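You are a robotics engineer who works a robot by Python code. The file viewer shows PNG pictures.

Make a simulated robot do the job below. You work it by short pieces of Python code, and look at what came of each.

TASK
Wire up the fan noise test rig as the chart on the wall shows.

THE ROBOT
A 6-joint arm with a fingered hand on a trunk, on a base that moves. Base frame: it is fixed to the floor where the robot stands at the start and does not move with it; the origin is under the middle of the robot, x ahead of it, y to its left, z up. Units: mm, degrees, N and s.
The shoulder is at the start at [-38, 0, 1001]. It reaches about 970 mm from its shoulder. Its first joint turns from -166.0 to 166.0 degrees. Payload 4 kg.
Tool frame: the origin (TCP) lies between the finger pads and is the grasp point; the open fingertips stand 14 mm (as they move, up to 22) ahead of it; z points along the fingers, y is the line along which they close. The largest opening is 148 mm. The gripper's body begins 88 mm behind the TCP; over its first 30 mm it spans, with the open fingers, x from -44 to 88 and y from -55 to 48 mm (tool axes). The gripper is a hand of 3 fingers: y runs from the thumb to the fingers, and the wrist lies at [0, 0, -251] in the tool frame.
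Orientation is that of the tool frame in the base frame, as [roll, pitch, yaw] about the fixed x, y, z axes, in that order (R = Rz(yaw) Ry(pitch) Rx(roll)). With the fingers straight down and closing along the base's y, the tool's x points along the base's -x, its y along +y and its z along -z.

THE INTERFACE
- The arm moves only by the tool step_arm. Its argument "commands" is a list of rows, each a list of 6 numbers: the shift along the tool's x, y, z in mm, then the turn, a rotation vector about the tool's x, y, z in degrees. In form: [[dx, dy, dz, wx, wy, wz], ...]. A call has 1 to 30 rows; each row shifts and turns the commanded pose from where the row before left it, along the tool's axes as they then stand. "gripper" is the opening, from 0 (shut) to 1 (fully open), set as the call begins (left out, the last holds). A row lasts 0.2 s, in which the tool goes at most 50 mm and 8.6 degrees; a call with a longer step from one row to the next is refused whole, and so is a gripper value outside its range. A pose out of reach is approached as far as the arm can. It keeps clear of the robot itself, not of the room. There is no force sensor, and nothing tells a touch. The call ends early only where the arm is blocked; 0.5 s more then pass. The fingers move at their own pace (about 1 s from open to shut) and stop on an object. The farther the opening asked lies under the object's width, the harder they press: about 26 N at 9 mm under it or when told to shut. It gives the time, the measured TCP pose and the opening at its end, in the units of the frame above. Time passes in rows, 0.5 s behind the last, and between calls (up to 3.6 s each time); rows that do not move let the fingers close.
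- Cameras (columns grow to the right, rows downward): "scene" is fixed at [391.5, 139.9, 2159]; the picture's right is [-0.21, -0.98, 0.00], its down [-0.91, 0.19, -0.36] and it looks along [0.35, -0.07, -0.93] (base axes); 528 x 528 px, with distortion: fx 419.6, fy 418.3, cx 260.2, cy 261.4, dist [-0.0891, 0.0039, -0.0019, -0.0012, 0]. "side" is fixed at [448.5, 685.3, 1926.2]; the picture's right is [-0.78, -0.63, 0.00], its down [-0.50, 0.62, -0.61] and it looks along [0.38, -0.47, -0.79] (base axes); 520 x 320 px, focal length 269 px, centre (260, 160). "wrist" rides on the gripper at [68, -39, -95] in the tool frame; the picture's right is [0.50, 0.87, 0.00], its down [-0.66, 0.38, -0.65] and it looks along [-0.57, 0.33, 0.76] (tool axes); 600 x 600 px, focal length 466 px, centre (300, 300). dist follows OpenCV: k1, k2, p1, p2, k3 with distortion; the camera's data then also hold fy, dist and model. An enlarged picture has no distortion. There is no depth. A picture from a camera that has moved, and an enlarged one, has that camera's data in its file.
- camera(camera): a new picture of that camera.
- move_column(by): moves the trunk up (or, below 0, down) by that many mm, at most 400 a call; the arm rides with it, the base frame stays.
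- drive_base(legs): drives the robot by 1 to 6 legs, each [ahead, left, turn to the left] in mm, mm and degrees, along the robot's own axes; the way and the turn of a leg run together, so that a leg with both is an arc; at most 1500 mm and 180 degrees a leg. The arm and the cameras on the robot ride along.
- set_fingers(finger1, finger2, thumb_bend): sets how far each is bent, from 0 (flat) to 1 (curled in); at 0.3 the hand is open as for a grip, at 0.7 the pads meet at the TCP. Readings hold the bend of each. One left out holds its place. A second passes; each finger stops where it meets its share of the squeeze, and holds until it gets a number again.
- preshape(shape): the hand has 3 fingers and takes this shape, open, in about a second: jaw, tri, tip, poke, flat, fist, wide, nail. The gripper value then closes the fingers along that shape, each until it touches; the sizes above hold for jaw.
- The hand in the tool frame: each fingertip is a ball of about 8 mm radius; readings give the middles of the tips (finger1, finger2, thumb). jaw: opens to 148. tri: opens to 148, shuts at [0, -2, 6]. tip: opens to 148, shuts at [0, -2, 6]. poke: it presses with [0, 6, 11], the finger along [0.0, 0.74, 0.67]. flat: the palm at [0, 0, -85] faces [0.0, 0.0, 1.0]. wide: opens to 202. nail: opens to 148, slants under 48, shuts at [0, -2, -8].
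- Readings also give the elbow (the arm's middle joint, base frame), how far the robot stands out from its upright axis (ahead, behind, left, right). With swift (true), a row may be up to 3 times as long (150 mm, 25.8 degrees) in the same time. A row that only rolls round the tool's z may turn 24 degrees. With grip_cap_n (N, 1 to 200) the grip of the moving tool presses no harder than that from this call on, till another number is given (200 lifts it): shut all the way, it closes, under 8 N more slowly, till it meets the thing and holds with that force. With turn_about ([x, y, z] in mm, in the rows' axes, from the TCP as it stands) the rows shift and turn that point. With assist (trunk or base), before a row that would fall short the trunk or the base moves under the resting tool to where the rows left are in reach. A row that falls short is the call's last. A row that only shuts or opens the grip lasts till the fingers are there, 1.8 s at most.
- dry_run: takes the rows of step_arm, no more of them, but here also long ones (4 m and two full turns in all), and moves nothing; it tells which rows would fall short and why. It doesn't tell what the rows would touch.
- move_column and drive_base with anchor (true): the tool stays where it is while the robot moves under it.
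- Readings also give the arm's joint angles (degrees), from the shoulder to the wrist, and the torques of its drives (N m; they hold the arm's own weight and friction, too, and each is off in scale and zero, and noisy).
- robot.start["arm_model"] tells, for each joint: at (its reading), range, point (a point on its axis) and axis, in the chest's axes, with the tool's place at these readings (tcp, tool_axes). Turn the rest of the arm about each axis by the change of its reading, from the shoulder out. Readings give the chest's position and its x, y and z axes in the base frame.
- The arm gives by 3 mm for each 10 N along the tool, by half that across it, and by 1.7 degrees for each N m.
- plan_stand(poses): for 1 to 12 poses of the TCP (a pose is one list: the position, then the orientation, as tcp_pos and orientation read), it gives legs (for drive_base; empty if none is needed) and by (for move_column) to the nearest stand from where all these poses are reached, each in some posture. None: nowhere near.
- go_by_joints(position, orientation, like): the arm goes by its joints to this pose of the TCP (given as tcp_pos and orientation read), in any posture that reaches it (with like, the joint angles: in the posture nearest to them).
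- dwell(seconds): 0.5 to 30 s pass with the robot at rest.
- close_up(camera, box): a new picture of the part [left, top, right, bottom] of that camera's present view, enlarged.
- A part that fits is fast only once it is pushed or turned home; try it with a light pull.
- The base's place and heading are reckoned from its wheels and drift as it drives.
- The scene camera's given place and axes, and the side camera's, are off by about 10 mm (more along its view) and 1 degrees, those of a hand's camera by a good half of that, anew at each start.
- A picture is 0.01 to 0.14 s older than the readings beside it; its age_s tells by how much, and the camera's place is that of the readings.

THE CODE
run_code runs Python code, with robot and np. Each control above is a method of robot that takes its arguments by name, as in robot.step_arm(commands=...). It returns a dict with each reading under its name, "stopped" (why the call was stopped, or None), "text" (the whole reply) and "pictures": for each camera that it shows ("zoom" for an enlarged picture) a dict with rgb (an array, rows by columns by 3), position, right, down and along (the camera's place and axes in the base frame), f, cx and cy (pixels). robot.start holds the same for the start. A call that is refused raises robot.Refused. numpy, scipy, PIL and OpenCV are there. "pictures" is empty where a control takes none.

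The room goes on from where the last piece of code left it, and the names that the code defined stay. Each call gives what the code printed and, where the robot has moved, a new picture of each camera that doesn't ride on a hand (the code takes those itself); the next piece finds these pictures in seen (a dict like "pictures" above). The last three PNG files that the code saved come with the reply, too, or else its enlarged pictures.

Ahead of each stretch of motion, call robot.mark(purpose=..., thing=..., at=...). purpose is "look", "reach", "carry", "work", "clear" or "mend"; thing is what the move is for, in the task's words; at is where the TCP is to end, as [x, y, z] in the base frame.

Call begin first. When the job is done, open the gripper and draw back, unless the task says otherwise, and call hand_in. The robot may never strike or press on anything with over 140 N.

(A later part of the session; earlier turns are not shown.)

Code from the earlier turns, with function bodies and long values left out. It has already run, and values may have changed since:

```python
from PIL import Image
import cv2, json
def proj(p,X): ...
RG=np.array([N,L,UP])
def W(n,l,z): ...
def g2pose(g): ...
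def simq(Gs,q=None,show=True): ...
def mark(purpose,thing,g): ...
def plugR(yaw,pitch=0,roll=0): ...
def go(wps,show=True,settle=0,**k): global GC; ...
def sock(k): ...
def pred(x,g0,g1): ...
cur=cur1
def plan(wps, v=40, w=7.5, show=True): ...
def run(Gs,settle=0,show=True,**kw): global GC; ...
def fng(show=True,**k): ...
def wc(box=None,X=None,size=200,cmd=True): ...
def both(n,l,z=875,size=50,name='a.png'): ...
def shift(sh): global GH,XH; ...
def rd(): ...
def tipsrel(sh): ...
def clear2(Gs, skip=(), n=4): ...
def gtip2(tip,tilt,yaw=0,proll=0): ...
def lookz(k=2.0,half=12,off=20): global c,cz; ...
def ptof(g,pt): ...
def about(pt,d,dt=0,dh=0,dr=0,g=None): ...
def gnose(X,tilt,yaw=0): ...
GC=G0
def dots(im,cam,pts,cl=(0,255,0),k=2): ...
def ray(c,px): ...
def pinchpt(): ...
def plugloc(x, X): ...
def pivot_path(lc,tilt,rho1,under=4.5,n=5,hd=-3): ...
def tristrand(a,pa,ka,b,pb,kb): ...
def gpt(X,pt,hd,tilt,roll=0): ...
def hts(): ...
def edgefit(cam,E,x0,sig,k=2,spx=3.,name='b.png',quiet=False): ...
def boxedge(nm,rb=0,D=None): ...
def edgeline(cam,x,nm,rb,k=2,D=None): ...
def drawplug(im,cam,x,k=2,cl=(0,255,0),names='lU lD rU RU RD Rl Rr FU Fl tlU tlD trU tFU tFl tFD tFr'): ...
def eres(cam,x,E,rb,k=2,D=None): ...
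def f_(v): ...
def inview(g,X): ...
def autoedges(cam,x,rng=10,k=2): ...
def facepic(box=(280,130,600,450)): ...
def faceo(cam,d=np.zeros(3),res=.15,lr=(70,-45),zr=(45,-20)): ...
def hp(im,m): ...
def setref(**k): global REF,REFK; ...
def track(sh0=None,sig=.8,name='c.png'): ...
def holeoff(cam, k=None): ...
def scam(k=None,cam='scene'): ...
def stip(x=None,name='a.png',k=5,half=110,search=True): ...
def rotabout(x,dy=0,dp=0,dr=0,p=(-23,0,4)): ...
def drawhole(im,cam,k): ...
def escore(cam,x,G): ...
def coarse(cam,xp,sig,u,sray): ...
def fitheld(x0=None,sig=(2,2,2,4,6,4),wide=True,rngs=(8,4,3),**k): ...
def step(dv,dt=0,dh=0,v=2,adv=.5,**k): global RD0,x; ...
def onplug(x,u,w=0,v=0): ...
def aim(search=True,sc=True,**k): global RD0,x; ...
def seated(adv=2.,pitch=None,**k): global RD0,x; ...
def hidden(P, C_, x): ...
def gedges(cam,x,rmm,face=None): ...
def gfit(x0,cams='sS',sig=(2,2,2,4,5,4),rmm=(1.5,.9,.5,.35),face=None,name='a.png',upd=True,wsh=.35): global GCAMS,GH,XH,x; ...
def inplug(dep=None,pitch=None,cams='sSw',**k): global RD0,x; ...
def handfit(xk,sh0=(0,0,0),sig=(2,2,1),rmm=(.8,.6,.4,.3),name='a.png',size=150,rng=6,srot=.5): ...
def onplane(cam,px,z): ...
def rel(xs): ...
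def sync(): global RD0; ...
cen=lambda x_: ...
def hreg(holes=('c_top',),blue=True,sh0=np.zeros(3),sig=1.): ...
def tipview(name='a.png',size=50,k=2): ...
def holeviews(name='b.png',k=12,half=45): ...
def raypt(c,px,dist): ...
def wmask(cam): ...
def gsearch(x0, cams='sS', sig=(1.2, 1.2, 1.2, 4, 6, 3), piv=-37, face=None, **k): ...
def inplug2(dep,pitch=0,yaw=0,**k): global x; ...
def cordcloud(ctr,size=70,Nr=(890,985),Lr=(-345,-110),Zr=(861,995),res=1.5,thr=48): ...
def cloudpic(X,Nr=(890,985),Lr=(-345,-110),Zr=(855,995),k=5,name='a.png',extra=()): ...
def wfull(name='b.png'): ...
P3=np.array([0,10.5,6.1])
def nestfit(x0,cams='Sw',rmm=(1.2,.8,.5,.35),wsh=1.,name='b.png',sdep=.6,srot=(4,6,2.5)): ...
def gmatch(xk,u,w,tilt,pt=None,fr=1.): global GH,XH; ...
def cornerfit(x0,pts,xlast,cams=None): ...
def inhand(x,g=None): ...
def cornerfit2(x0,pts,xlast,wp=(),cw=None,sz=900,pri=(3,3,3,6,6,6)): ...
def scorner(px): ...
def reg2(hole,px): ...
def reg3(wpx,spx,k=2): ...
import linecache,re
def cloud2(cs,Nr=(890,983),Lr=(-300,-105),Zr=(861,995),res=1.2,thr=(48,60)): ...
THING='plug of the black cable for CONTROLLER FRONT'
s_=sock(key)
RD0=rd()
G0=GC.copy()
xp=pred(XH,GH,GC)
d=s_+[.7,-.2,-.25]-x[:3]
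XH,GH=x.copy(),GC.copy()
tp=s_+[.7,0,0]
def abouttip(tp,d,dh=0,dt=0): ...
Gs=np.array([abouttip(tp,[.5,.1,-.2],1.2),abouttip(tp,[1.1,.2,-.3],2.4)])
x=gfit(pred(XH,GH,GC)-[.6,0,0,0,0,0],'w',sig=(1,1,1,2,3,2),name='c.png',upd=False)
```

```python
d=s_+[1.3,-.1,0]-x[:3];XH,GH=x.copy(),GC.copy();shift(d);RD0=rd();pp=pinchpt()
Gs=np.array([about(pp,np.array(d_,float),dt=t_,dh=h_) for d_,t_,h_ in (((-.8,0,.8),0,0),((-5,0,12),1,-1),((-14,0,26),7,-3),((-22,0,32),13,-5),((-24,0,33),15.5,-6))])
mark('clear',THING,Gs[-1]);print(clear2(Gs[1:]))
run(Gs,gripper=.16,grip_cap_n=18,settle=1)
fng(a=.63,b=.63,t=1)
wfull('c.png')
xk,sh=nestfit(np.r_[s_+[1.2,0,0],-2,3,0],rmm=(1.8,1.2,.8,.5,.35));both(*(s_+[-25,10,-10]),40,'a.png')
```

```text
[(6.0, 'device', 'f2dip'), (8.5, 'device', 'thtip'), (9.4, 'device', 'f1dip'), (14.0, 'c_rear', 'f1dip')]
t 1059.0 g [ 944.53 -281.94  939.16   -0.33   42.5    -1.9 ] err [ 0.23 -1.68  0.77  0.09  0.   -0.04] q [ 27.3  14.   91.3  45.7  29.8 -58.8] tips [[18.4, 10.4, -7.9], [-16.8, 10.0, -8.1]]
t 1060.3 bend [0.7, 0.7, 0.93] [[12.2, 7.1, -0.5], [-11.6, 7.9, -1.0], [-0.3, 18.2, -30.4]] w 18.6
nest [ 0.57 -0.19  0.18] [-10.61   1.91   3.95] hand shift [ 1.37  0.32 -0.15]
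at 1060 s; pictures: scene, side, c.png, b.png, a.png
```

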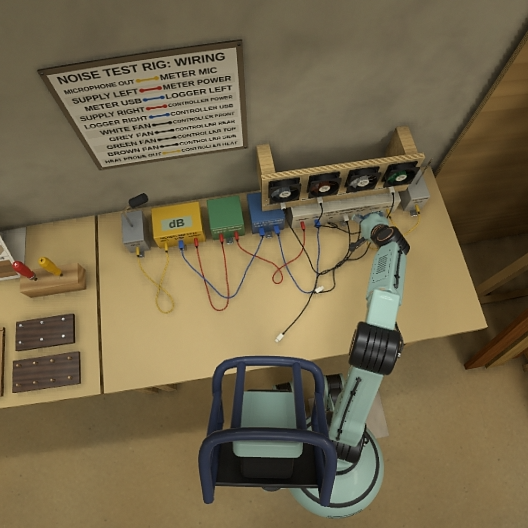

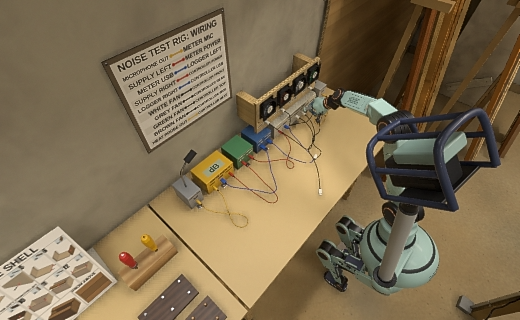

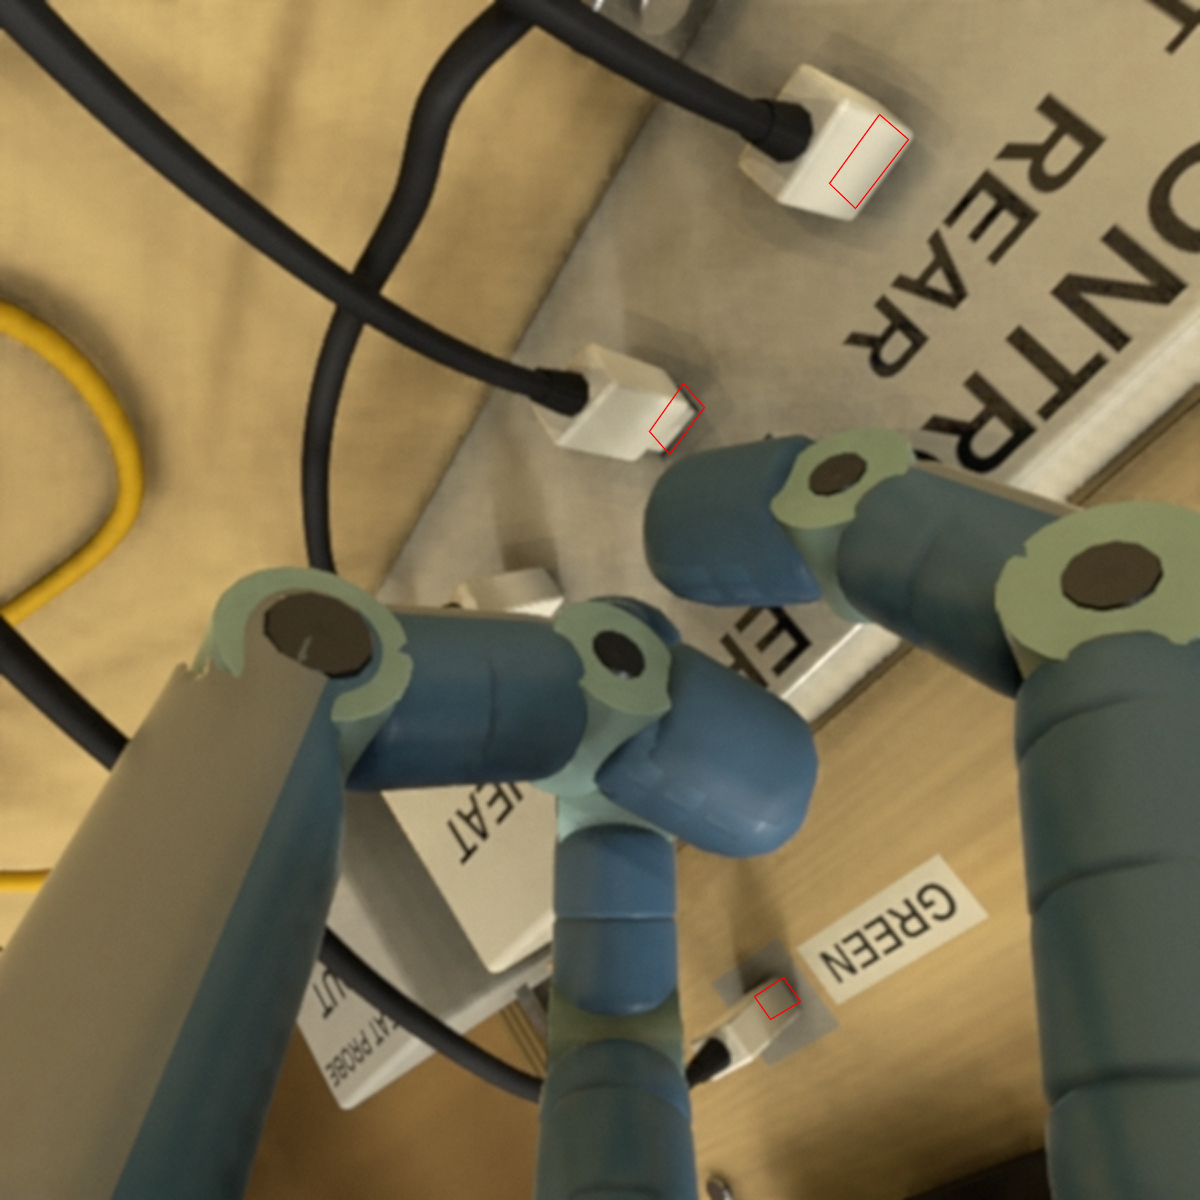

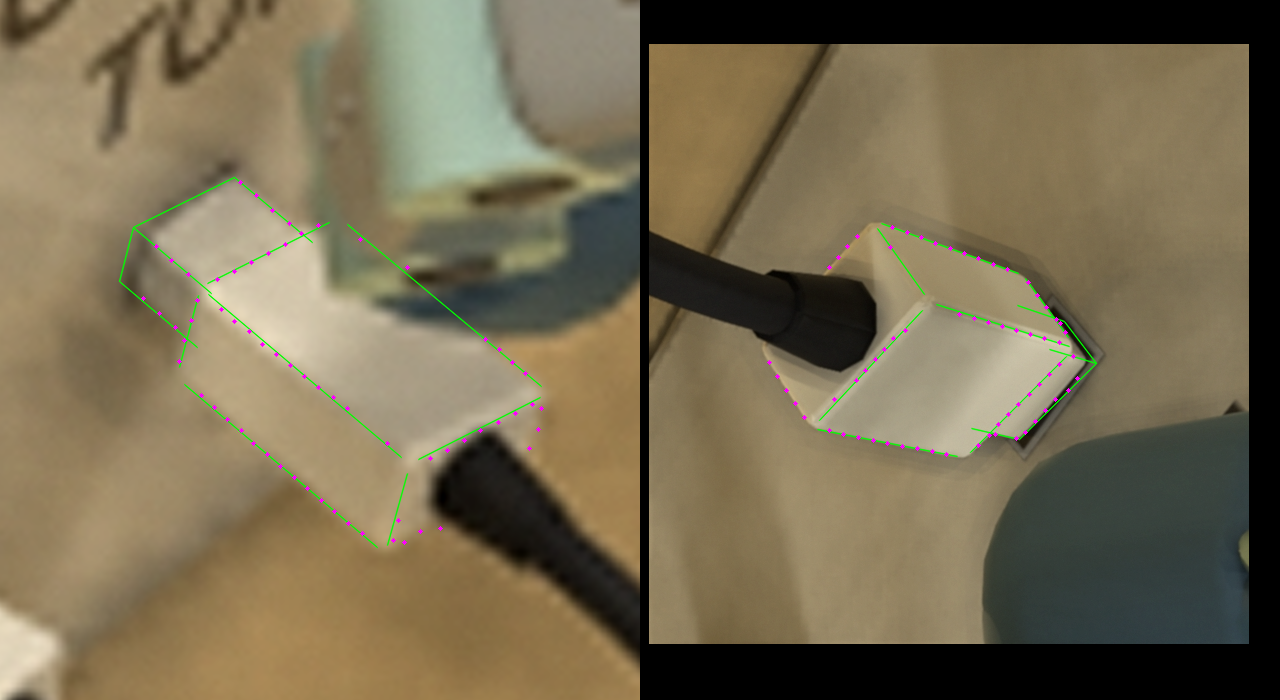

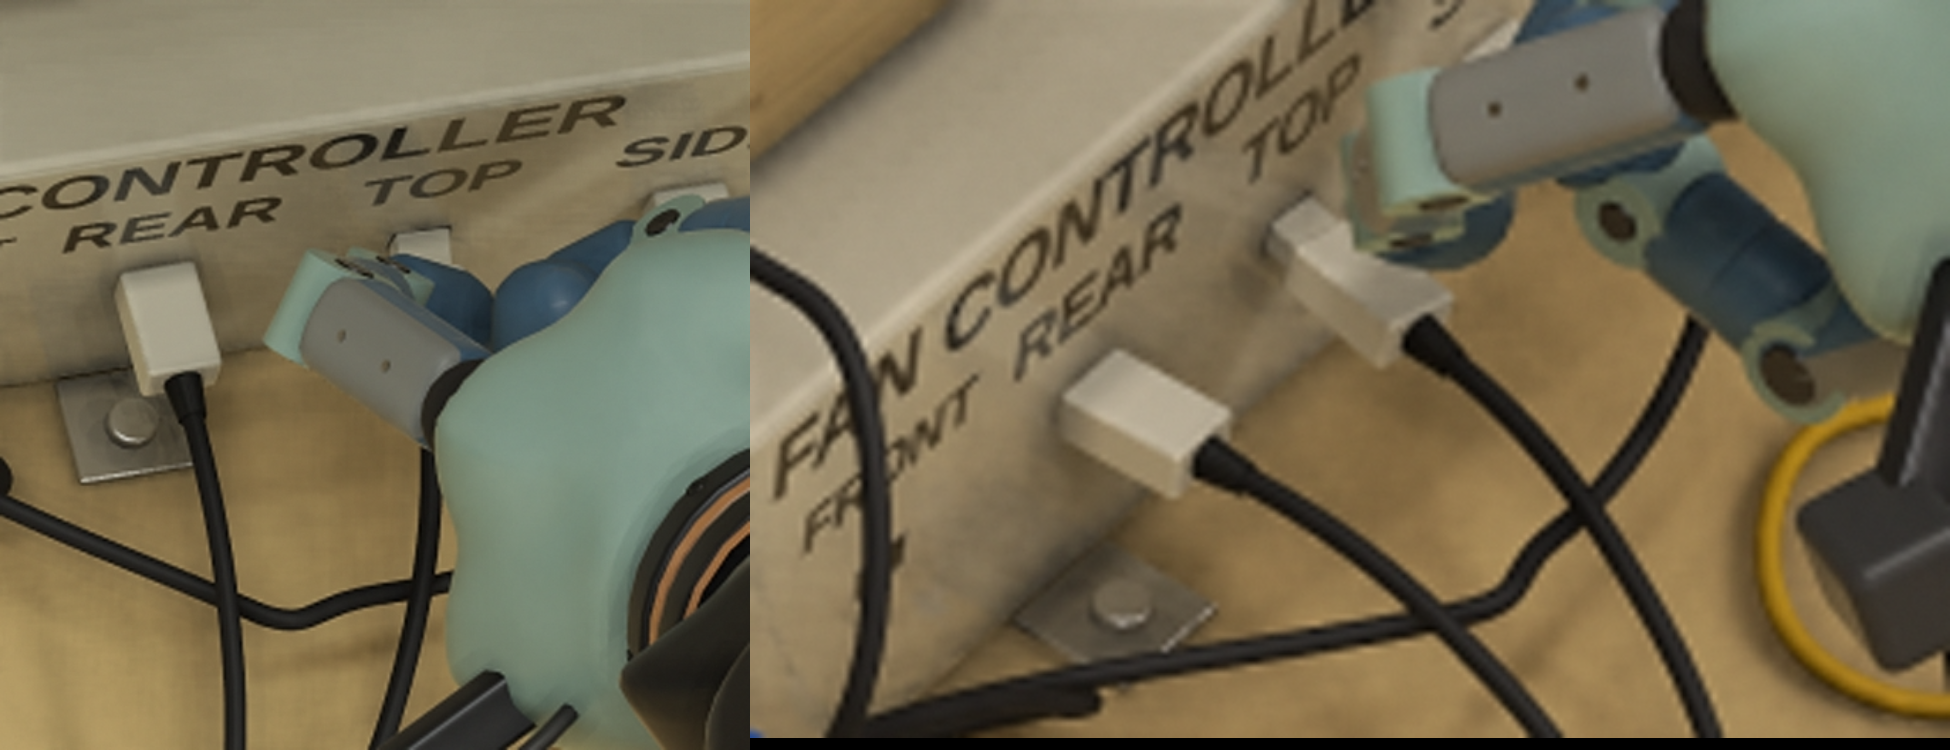

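```python
shift(sh*.8);RD0=rd()
gF=gmatch(xk,-6.8,4.2,44,fr=.7);print(gF,clear2([gF])[:3]);mark('reach',THING,gF+[2,0,0,0,0,0])
go([gF+[0,0,14,0,0,0],gF],cmd=True,v=6,settle=1);print(cur['bend'],cur['fingertips'])
x,sh=nestfit(xk,'sSw',rmm=(1.8,1.4,1,.7,.5,.35),name='b.png',wsh=.9,sdep=.4,srot=(4,4,3));print(plugloc(x,ptof(GC,P3)+sh)+[30,0,0])
```

```text
[ 936.7  -270.69  910.7   -10.51   44.      2.77] [(16.6, 'c_rear', 'f1tipdip'), (30.2, 'c_side', 'f2dip'), (31.0, 'device', 'f1tip')]
t 1062.2 g [ 934.06 -271.9   910.45  -10.23   44.      2.7 ] err [-2.64 -1.22 -0.24  0.28 -0.   -0.07] q [ 24.7  12.8  98.8  51.7  20.1 -54.5] tips [[18.6, 9.9, 6.6], [-17.8, 11.0, 5.6]]
[0.63, 0.63, 1.0] [[18.6, 9.9, 6.6], [-17.8, 11.0, 5.6], [0.1, 29.5, -38.5]]
nest [ 0.65 -0.17  0.14] [-10.28   2.35   3.29] hand shift [-0.53  0.39  0.18]
[-7.42  0.45  4.7 ]
at 1062 s; pictures: scene, side, b.png
```

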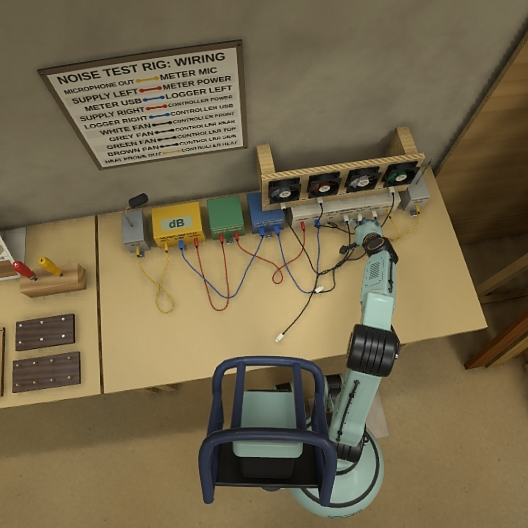

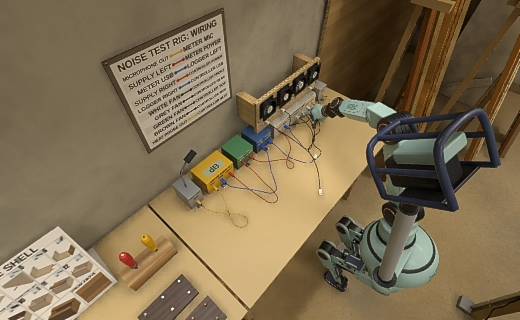

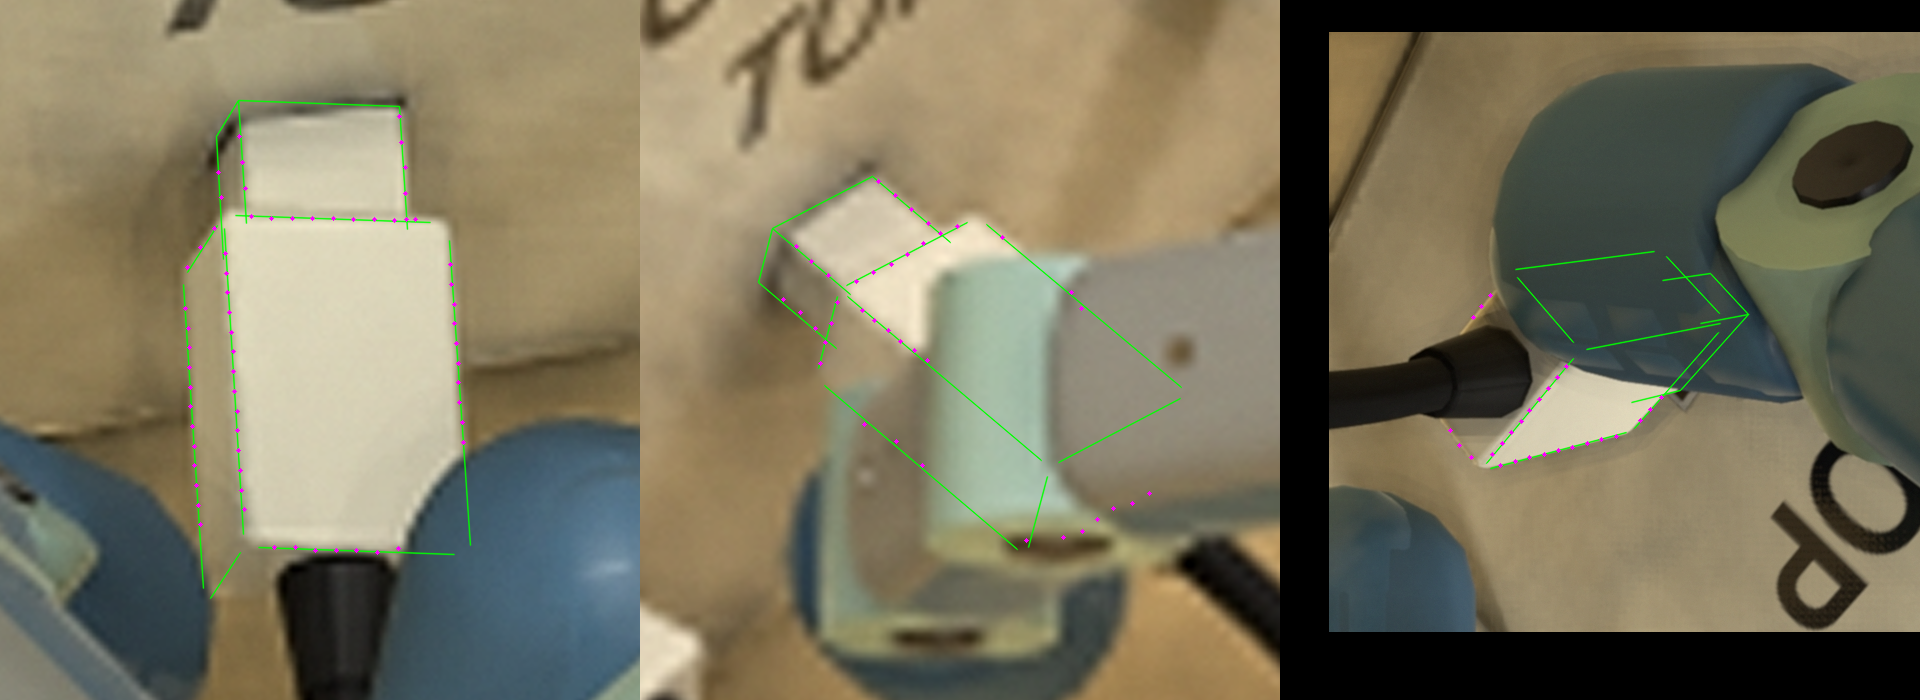

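```python
xk=x.copy();shift(sh);RD0=rd();Rb=RG@plugR(xk[3],0,0)
fng(a=.685,b=.685)
x,sh=nestfit(xk,'sS',rmm=(1.4,1,.7,.5,.35),name='b.png',sdep=.6,srot=(4,4,3));print(rel(x),inhand(x))
c=wc(X=W(*onplug(x,-5)),size=150);Image.fromarray(np.clip(c['rgb']*1.6,0,255).astype(np.uint8)).resize((900,900)).save('c.png')
```

```text
t 1063.1 bend [0.68, 0.68, 1.0] [[9.7, 5.7, 6.2], [-10.4, 6.5, 5.3], [0.1, 29.5, -38.5]] w 36.0
nest [ 0.46 -0.14  0.14] [-10.82   1.28   2.81] hand shift [-0. -0. -0.]
[[-10.8, 9.7, 0.7], [-10.7, -10.4, 1.9]] [-13.6  -0.   -0.3  -0.2   2.3   0. ]
at 1063 s; pictures: scene, side, b.png, c.png
```

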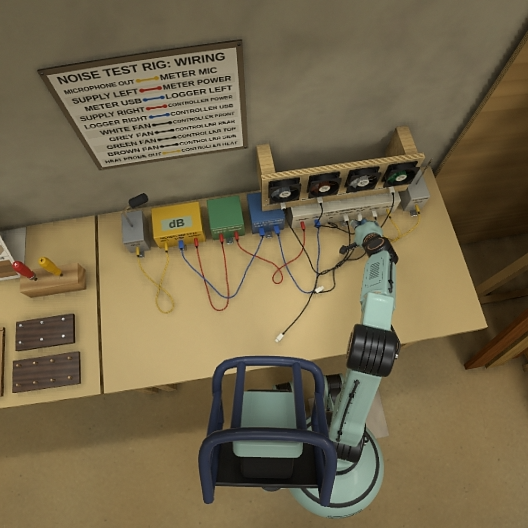

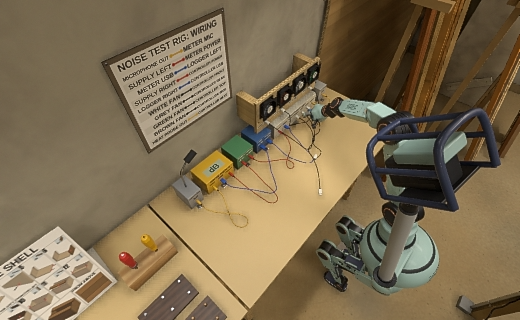

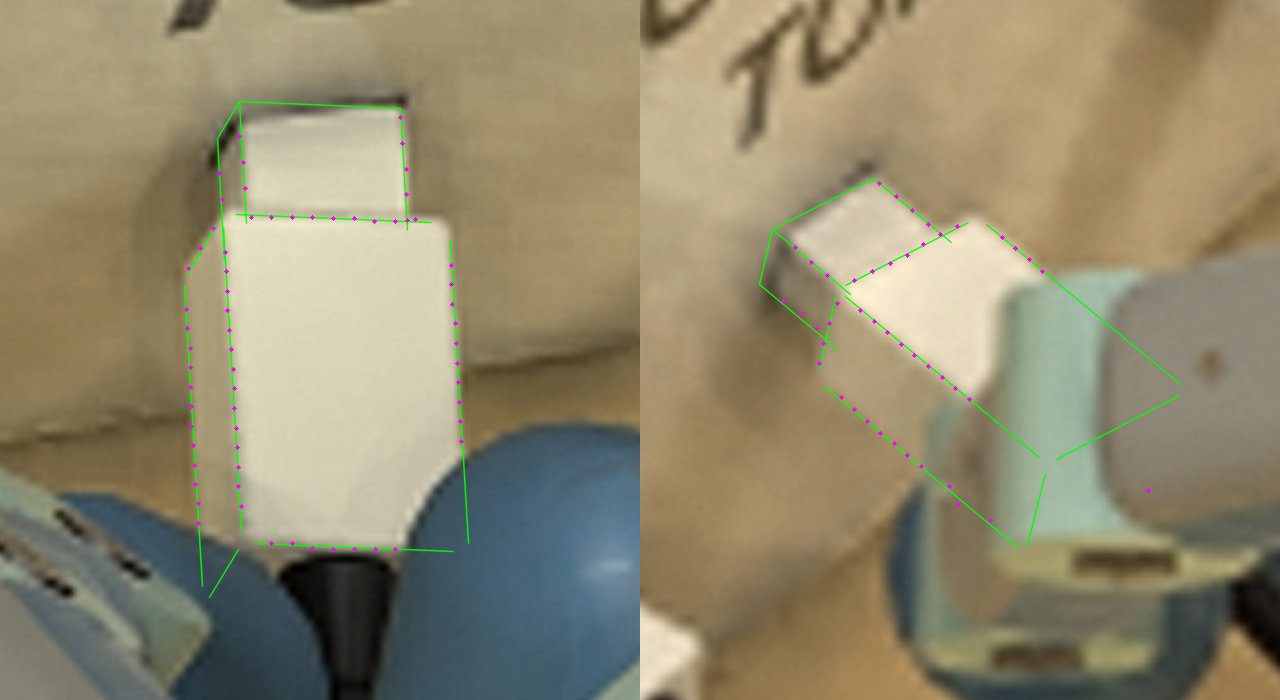

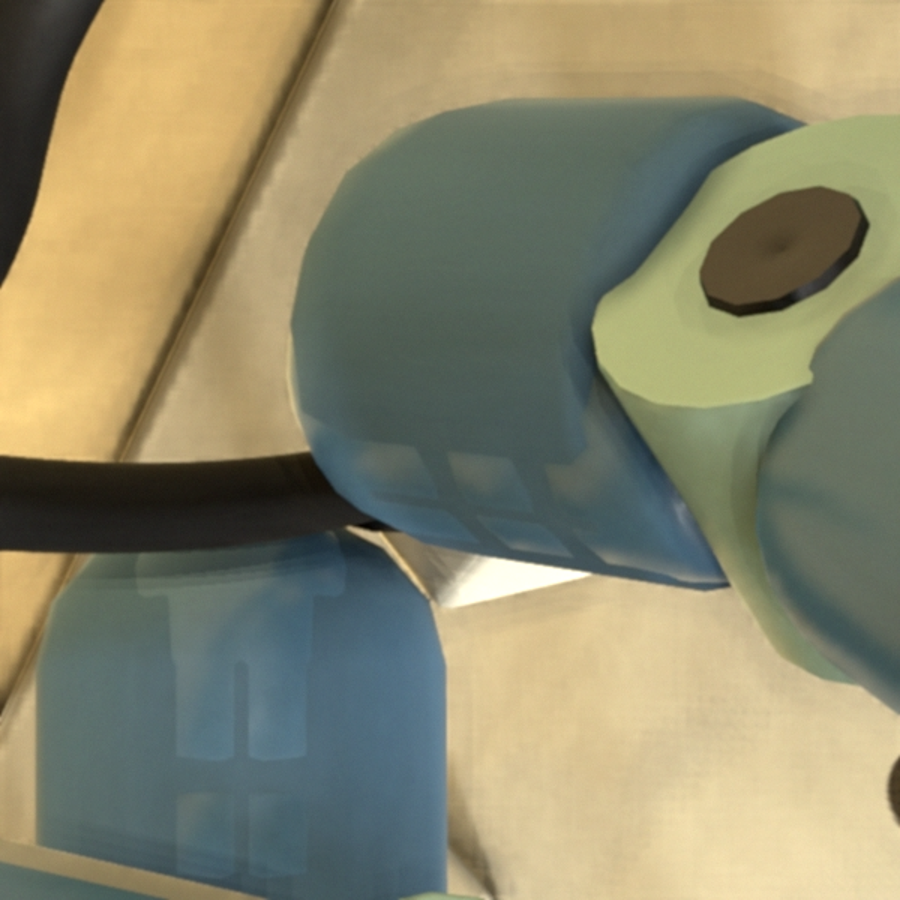

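```python
xk=x.copy();d=Rb@[3.4,.2,1.0]
run([GC+np.r_[d/2,0,0,0],GC+np.r_[d,0,0,0]])
fng(a=.725,b=.725)
x=gsearch(xk+[-.8,0,-2,0,-1,0],'sS',sig=(1.5,1.5,2.5,4,6,3),face=s_[0],name='b.png');print(rel(x),inhand(x))
c=wc(X=W(*onplug(x,-5)),size=150);Image.fromarray(np.clip(c['rgb']*1.6,0,255).astype(np.uint8)).resize((900,900)).save('c.png')
```

```text
t 1064.0 g [ 937.54 -272.63  912.25  -10.23   43.8     2.7 ] err [-2.01 -1.93  0.38  0.28 -0.2  -0.07] q [ 24.6  13.   98.1  50.7  20.3 -53.3] tips [[10.1, 5.2, 6.6], [-10.5, 4.8, 5.5]]
t 1065.1 bend [0.71, 0.69, 1.0] [[6.0, 2.1, 5.0], [-9.2, 2.7, 6.5], [0.2, 27.8, -40.6]] w 37.8
plug rel [-0.49 -0.14  0.31] ypr [-9.65  7.07  2.97] sd [0.06 0.07 0.13 0.24 0.47 0.51] n [65, 59] wrist off 
[[-9.6, 7.5, 3.8], [-8.5, -7.8, 3.0]] [-9.   1.5  4.4  1.2  8.   0.2]
at 1065 s; pictures: scene, side, b.png, c.png
```

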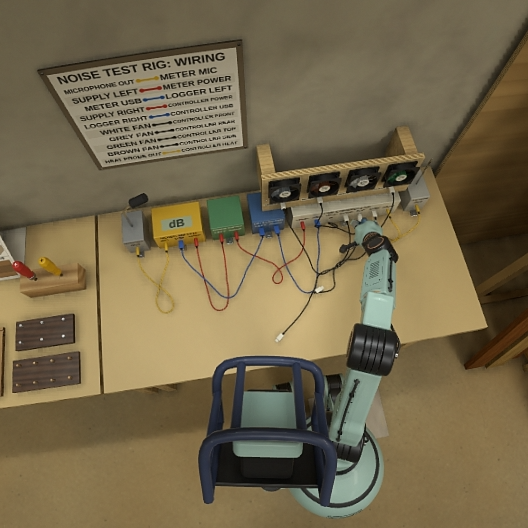

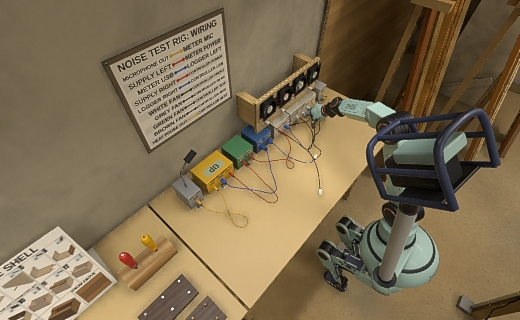

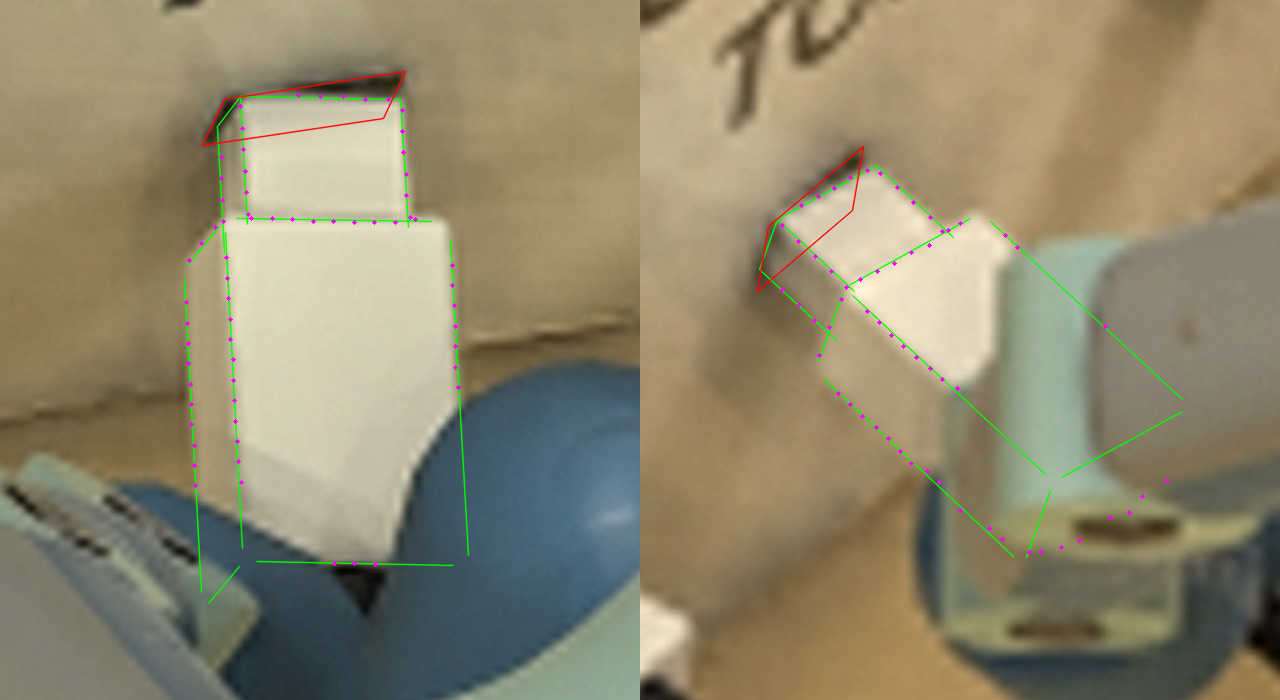

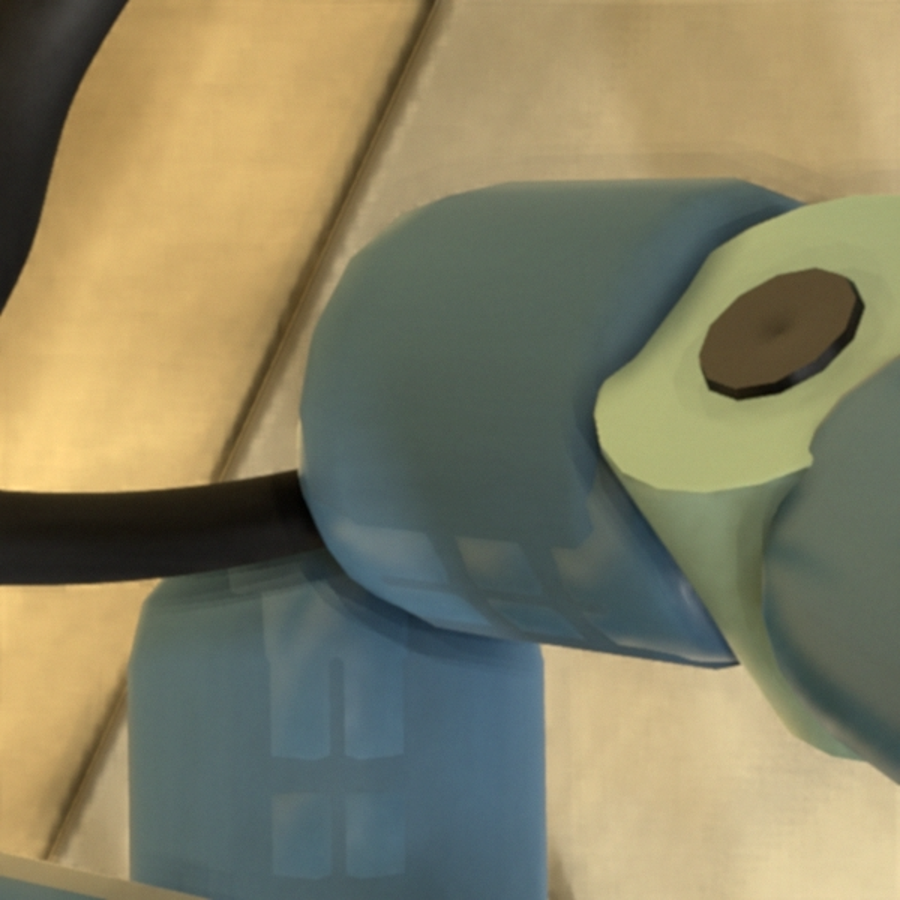

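```python
def cordview(x,name='c.png',size=190):
    c=wc(X=W(*onplug(x,-12)),size=size);k=1.8;big=cv2.resize(np.clip(c['rgb']*1.6,0,255).astype(np.uint8),None,fx=k,fy=k,interpolation=cv2.INTER_CUBIC)
    T=tipsrel(np.zeros(3))[:2]+s_;m=T.mean(0);ax=RG@plugR(*x[3:])@[1,0,0];up=RG@plugR(*x[3:])@[0,0,1]
    for dz,col_ in ((0,(255,0,0)),(-2,(255,160,0)),(-4,(255,255,0))):
        p=proj(c,np.array([W(*(m+up*dz+ax*u)) for u in (0,-25)]))*k;cv2.line(big,tuple(p[0].astype(int).tolist()),tuple(p[1].astype(int).tolist()),col_,1,cv2.LINE_AA)
    p=proj(c,np.array([W(*onplug(x,u,0)) for u in (0,-35)]))*k;cv2.line(big,tuple(p[0].astype(int).tolist()),tuple(p[1].astype(int).tolist()),(0,255,0),1,cv2.LINE_AA)
    for t_ in T:
        p=proj(c,W(*t_))*k;r_=8*c['f']/np.linalg.norm(W(*t_)-c['position'])*k;cv2.circle(big,tuple(p.astype(int).tolist()),int(r_),(0,255,255),1,cv2.LINE_AA)
    drawplug(big,c,x,k,names='lU lD rU RU Rl RD Rr');Image.fromarray(big).save(name)
cordview(x);both(*onplug(x,-12),20,'a.png')
```

```text
at 1065 s; pictures: c.png, a.png
```

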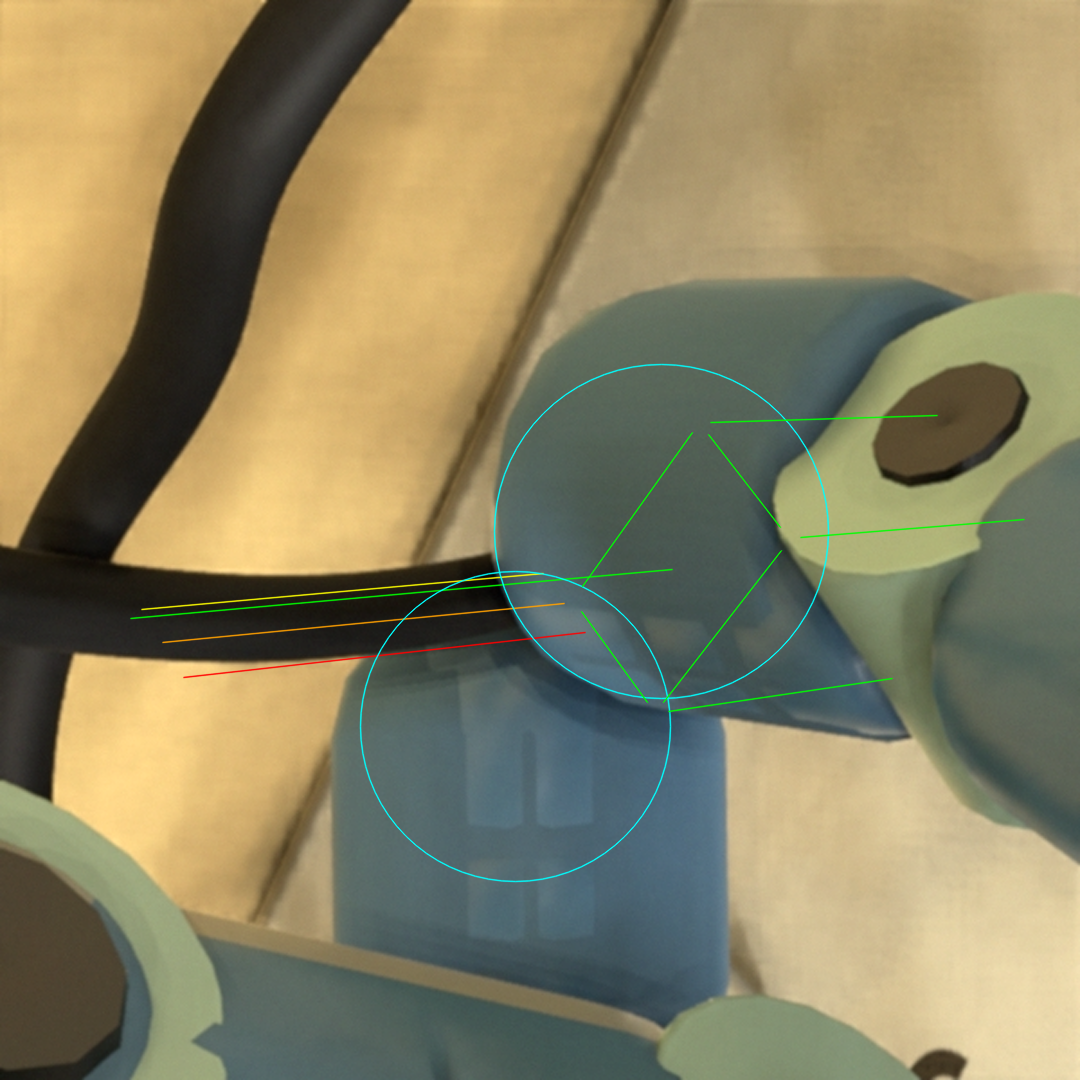

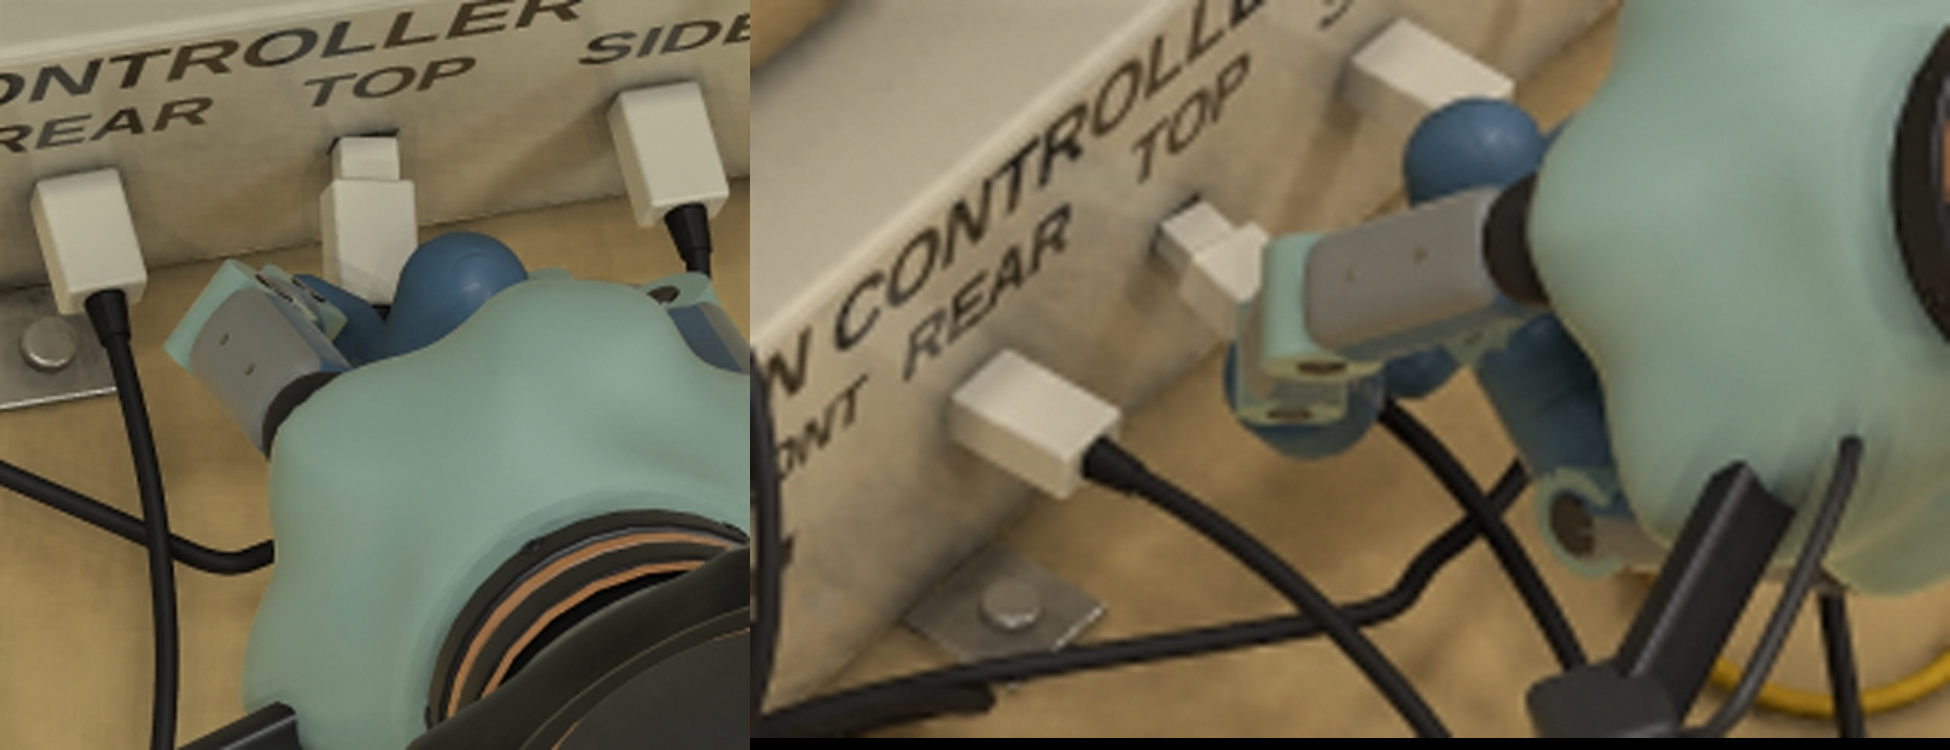

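```python
key='c_front';s_=sock(key);RD0=rd();pp=pinchpt()
wp=[about(pp,np.array([-4,0,.5])),about(pp,np.array([-8,3,18.]),dh=2),gtip2(np.array([975,-235,938.]),42,-3,0),gtip2(np.array([976,-190,936.]),41,0,0),gtip2(s_+[-7,-1,24],40,0,0)]
mark('carry',THING,gtip2(s_+[-2,0,0],39,0,0))
Gs,ok=plan(wp,v=12,w=3);simq(Gs);print(clear2(Gs),len(Gs))
print(clear2([gtip2(s_+[20,0,3],38,0,0)]))
if ok:
    run(Gs,settle=1)
    x=gsearch(pred(XH,GH,GC)+[0,0,-2,0,-3,0],'sS',sig=(1.5,1.5,1.5,4,6,3),name='b.png');print(rel(x),inhand(x));cordview(x);both(*(s_+[-25,10,10]),36,'a.png')
```

```text
13 rows 1 0 every row is in reach []
n 13 end q [ 16.   8.  99.  29.  24. -36.] min [ 16.   7.  97.  29.  20. -53.] max [ 25.  12.  99.  50.  26. -36.] step [1. 1. 1. 4. 2. 3.] err 0.0
[(23.9, 'c_rear', 'f1tipdip'), (31.2, 'table', 'f2tip'), (32.7, 'table', 'f1tip'), (33.3, 'c_rear', 'f2tip')] 13
[(9.2, 'device', 'f2tip'), (10.3, 'device', 'f1tip'), (15.6, 'device', 'thtip'), (20.0, 'c_usb', 'f1dip')]
t 1068.0 g [ 933.01 -180.21  938.45   -1.23   40.1     0.  ] err [-0.31 -1.4  -0.36 -0.02  0.1   0.27] q [ 15.9   7.5  98.8  30.3  24.4 -36.8] tips [[5.9, 2.8, 5.1], [-7.6, 3.8, 5.9]]
plug rel [-4.37 -4.96 17.98] ypr [-4.51 -3.53  0.26] sd [0.06 0.06 0.12 0.23 0.4  0.48] n [58, 50] wrist off 
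[[-12.9, 8.0, 5.4], [-10.9, -5.4, 5.7]] [-12.5   2.1   5.7  -3.3   1.4   0.8]
at 1068 s; pictures: scene, side, b.png, c.png, a.png
```

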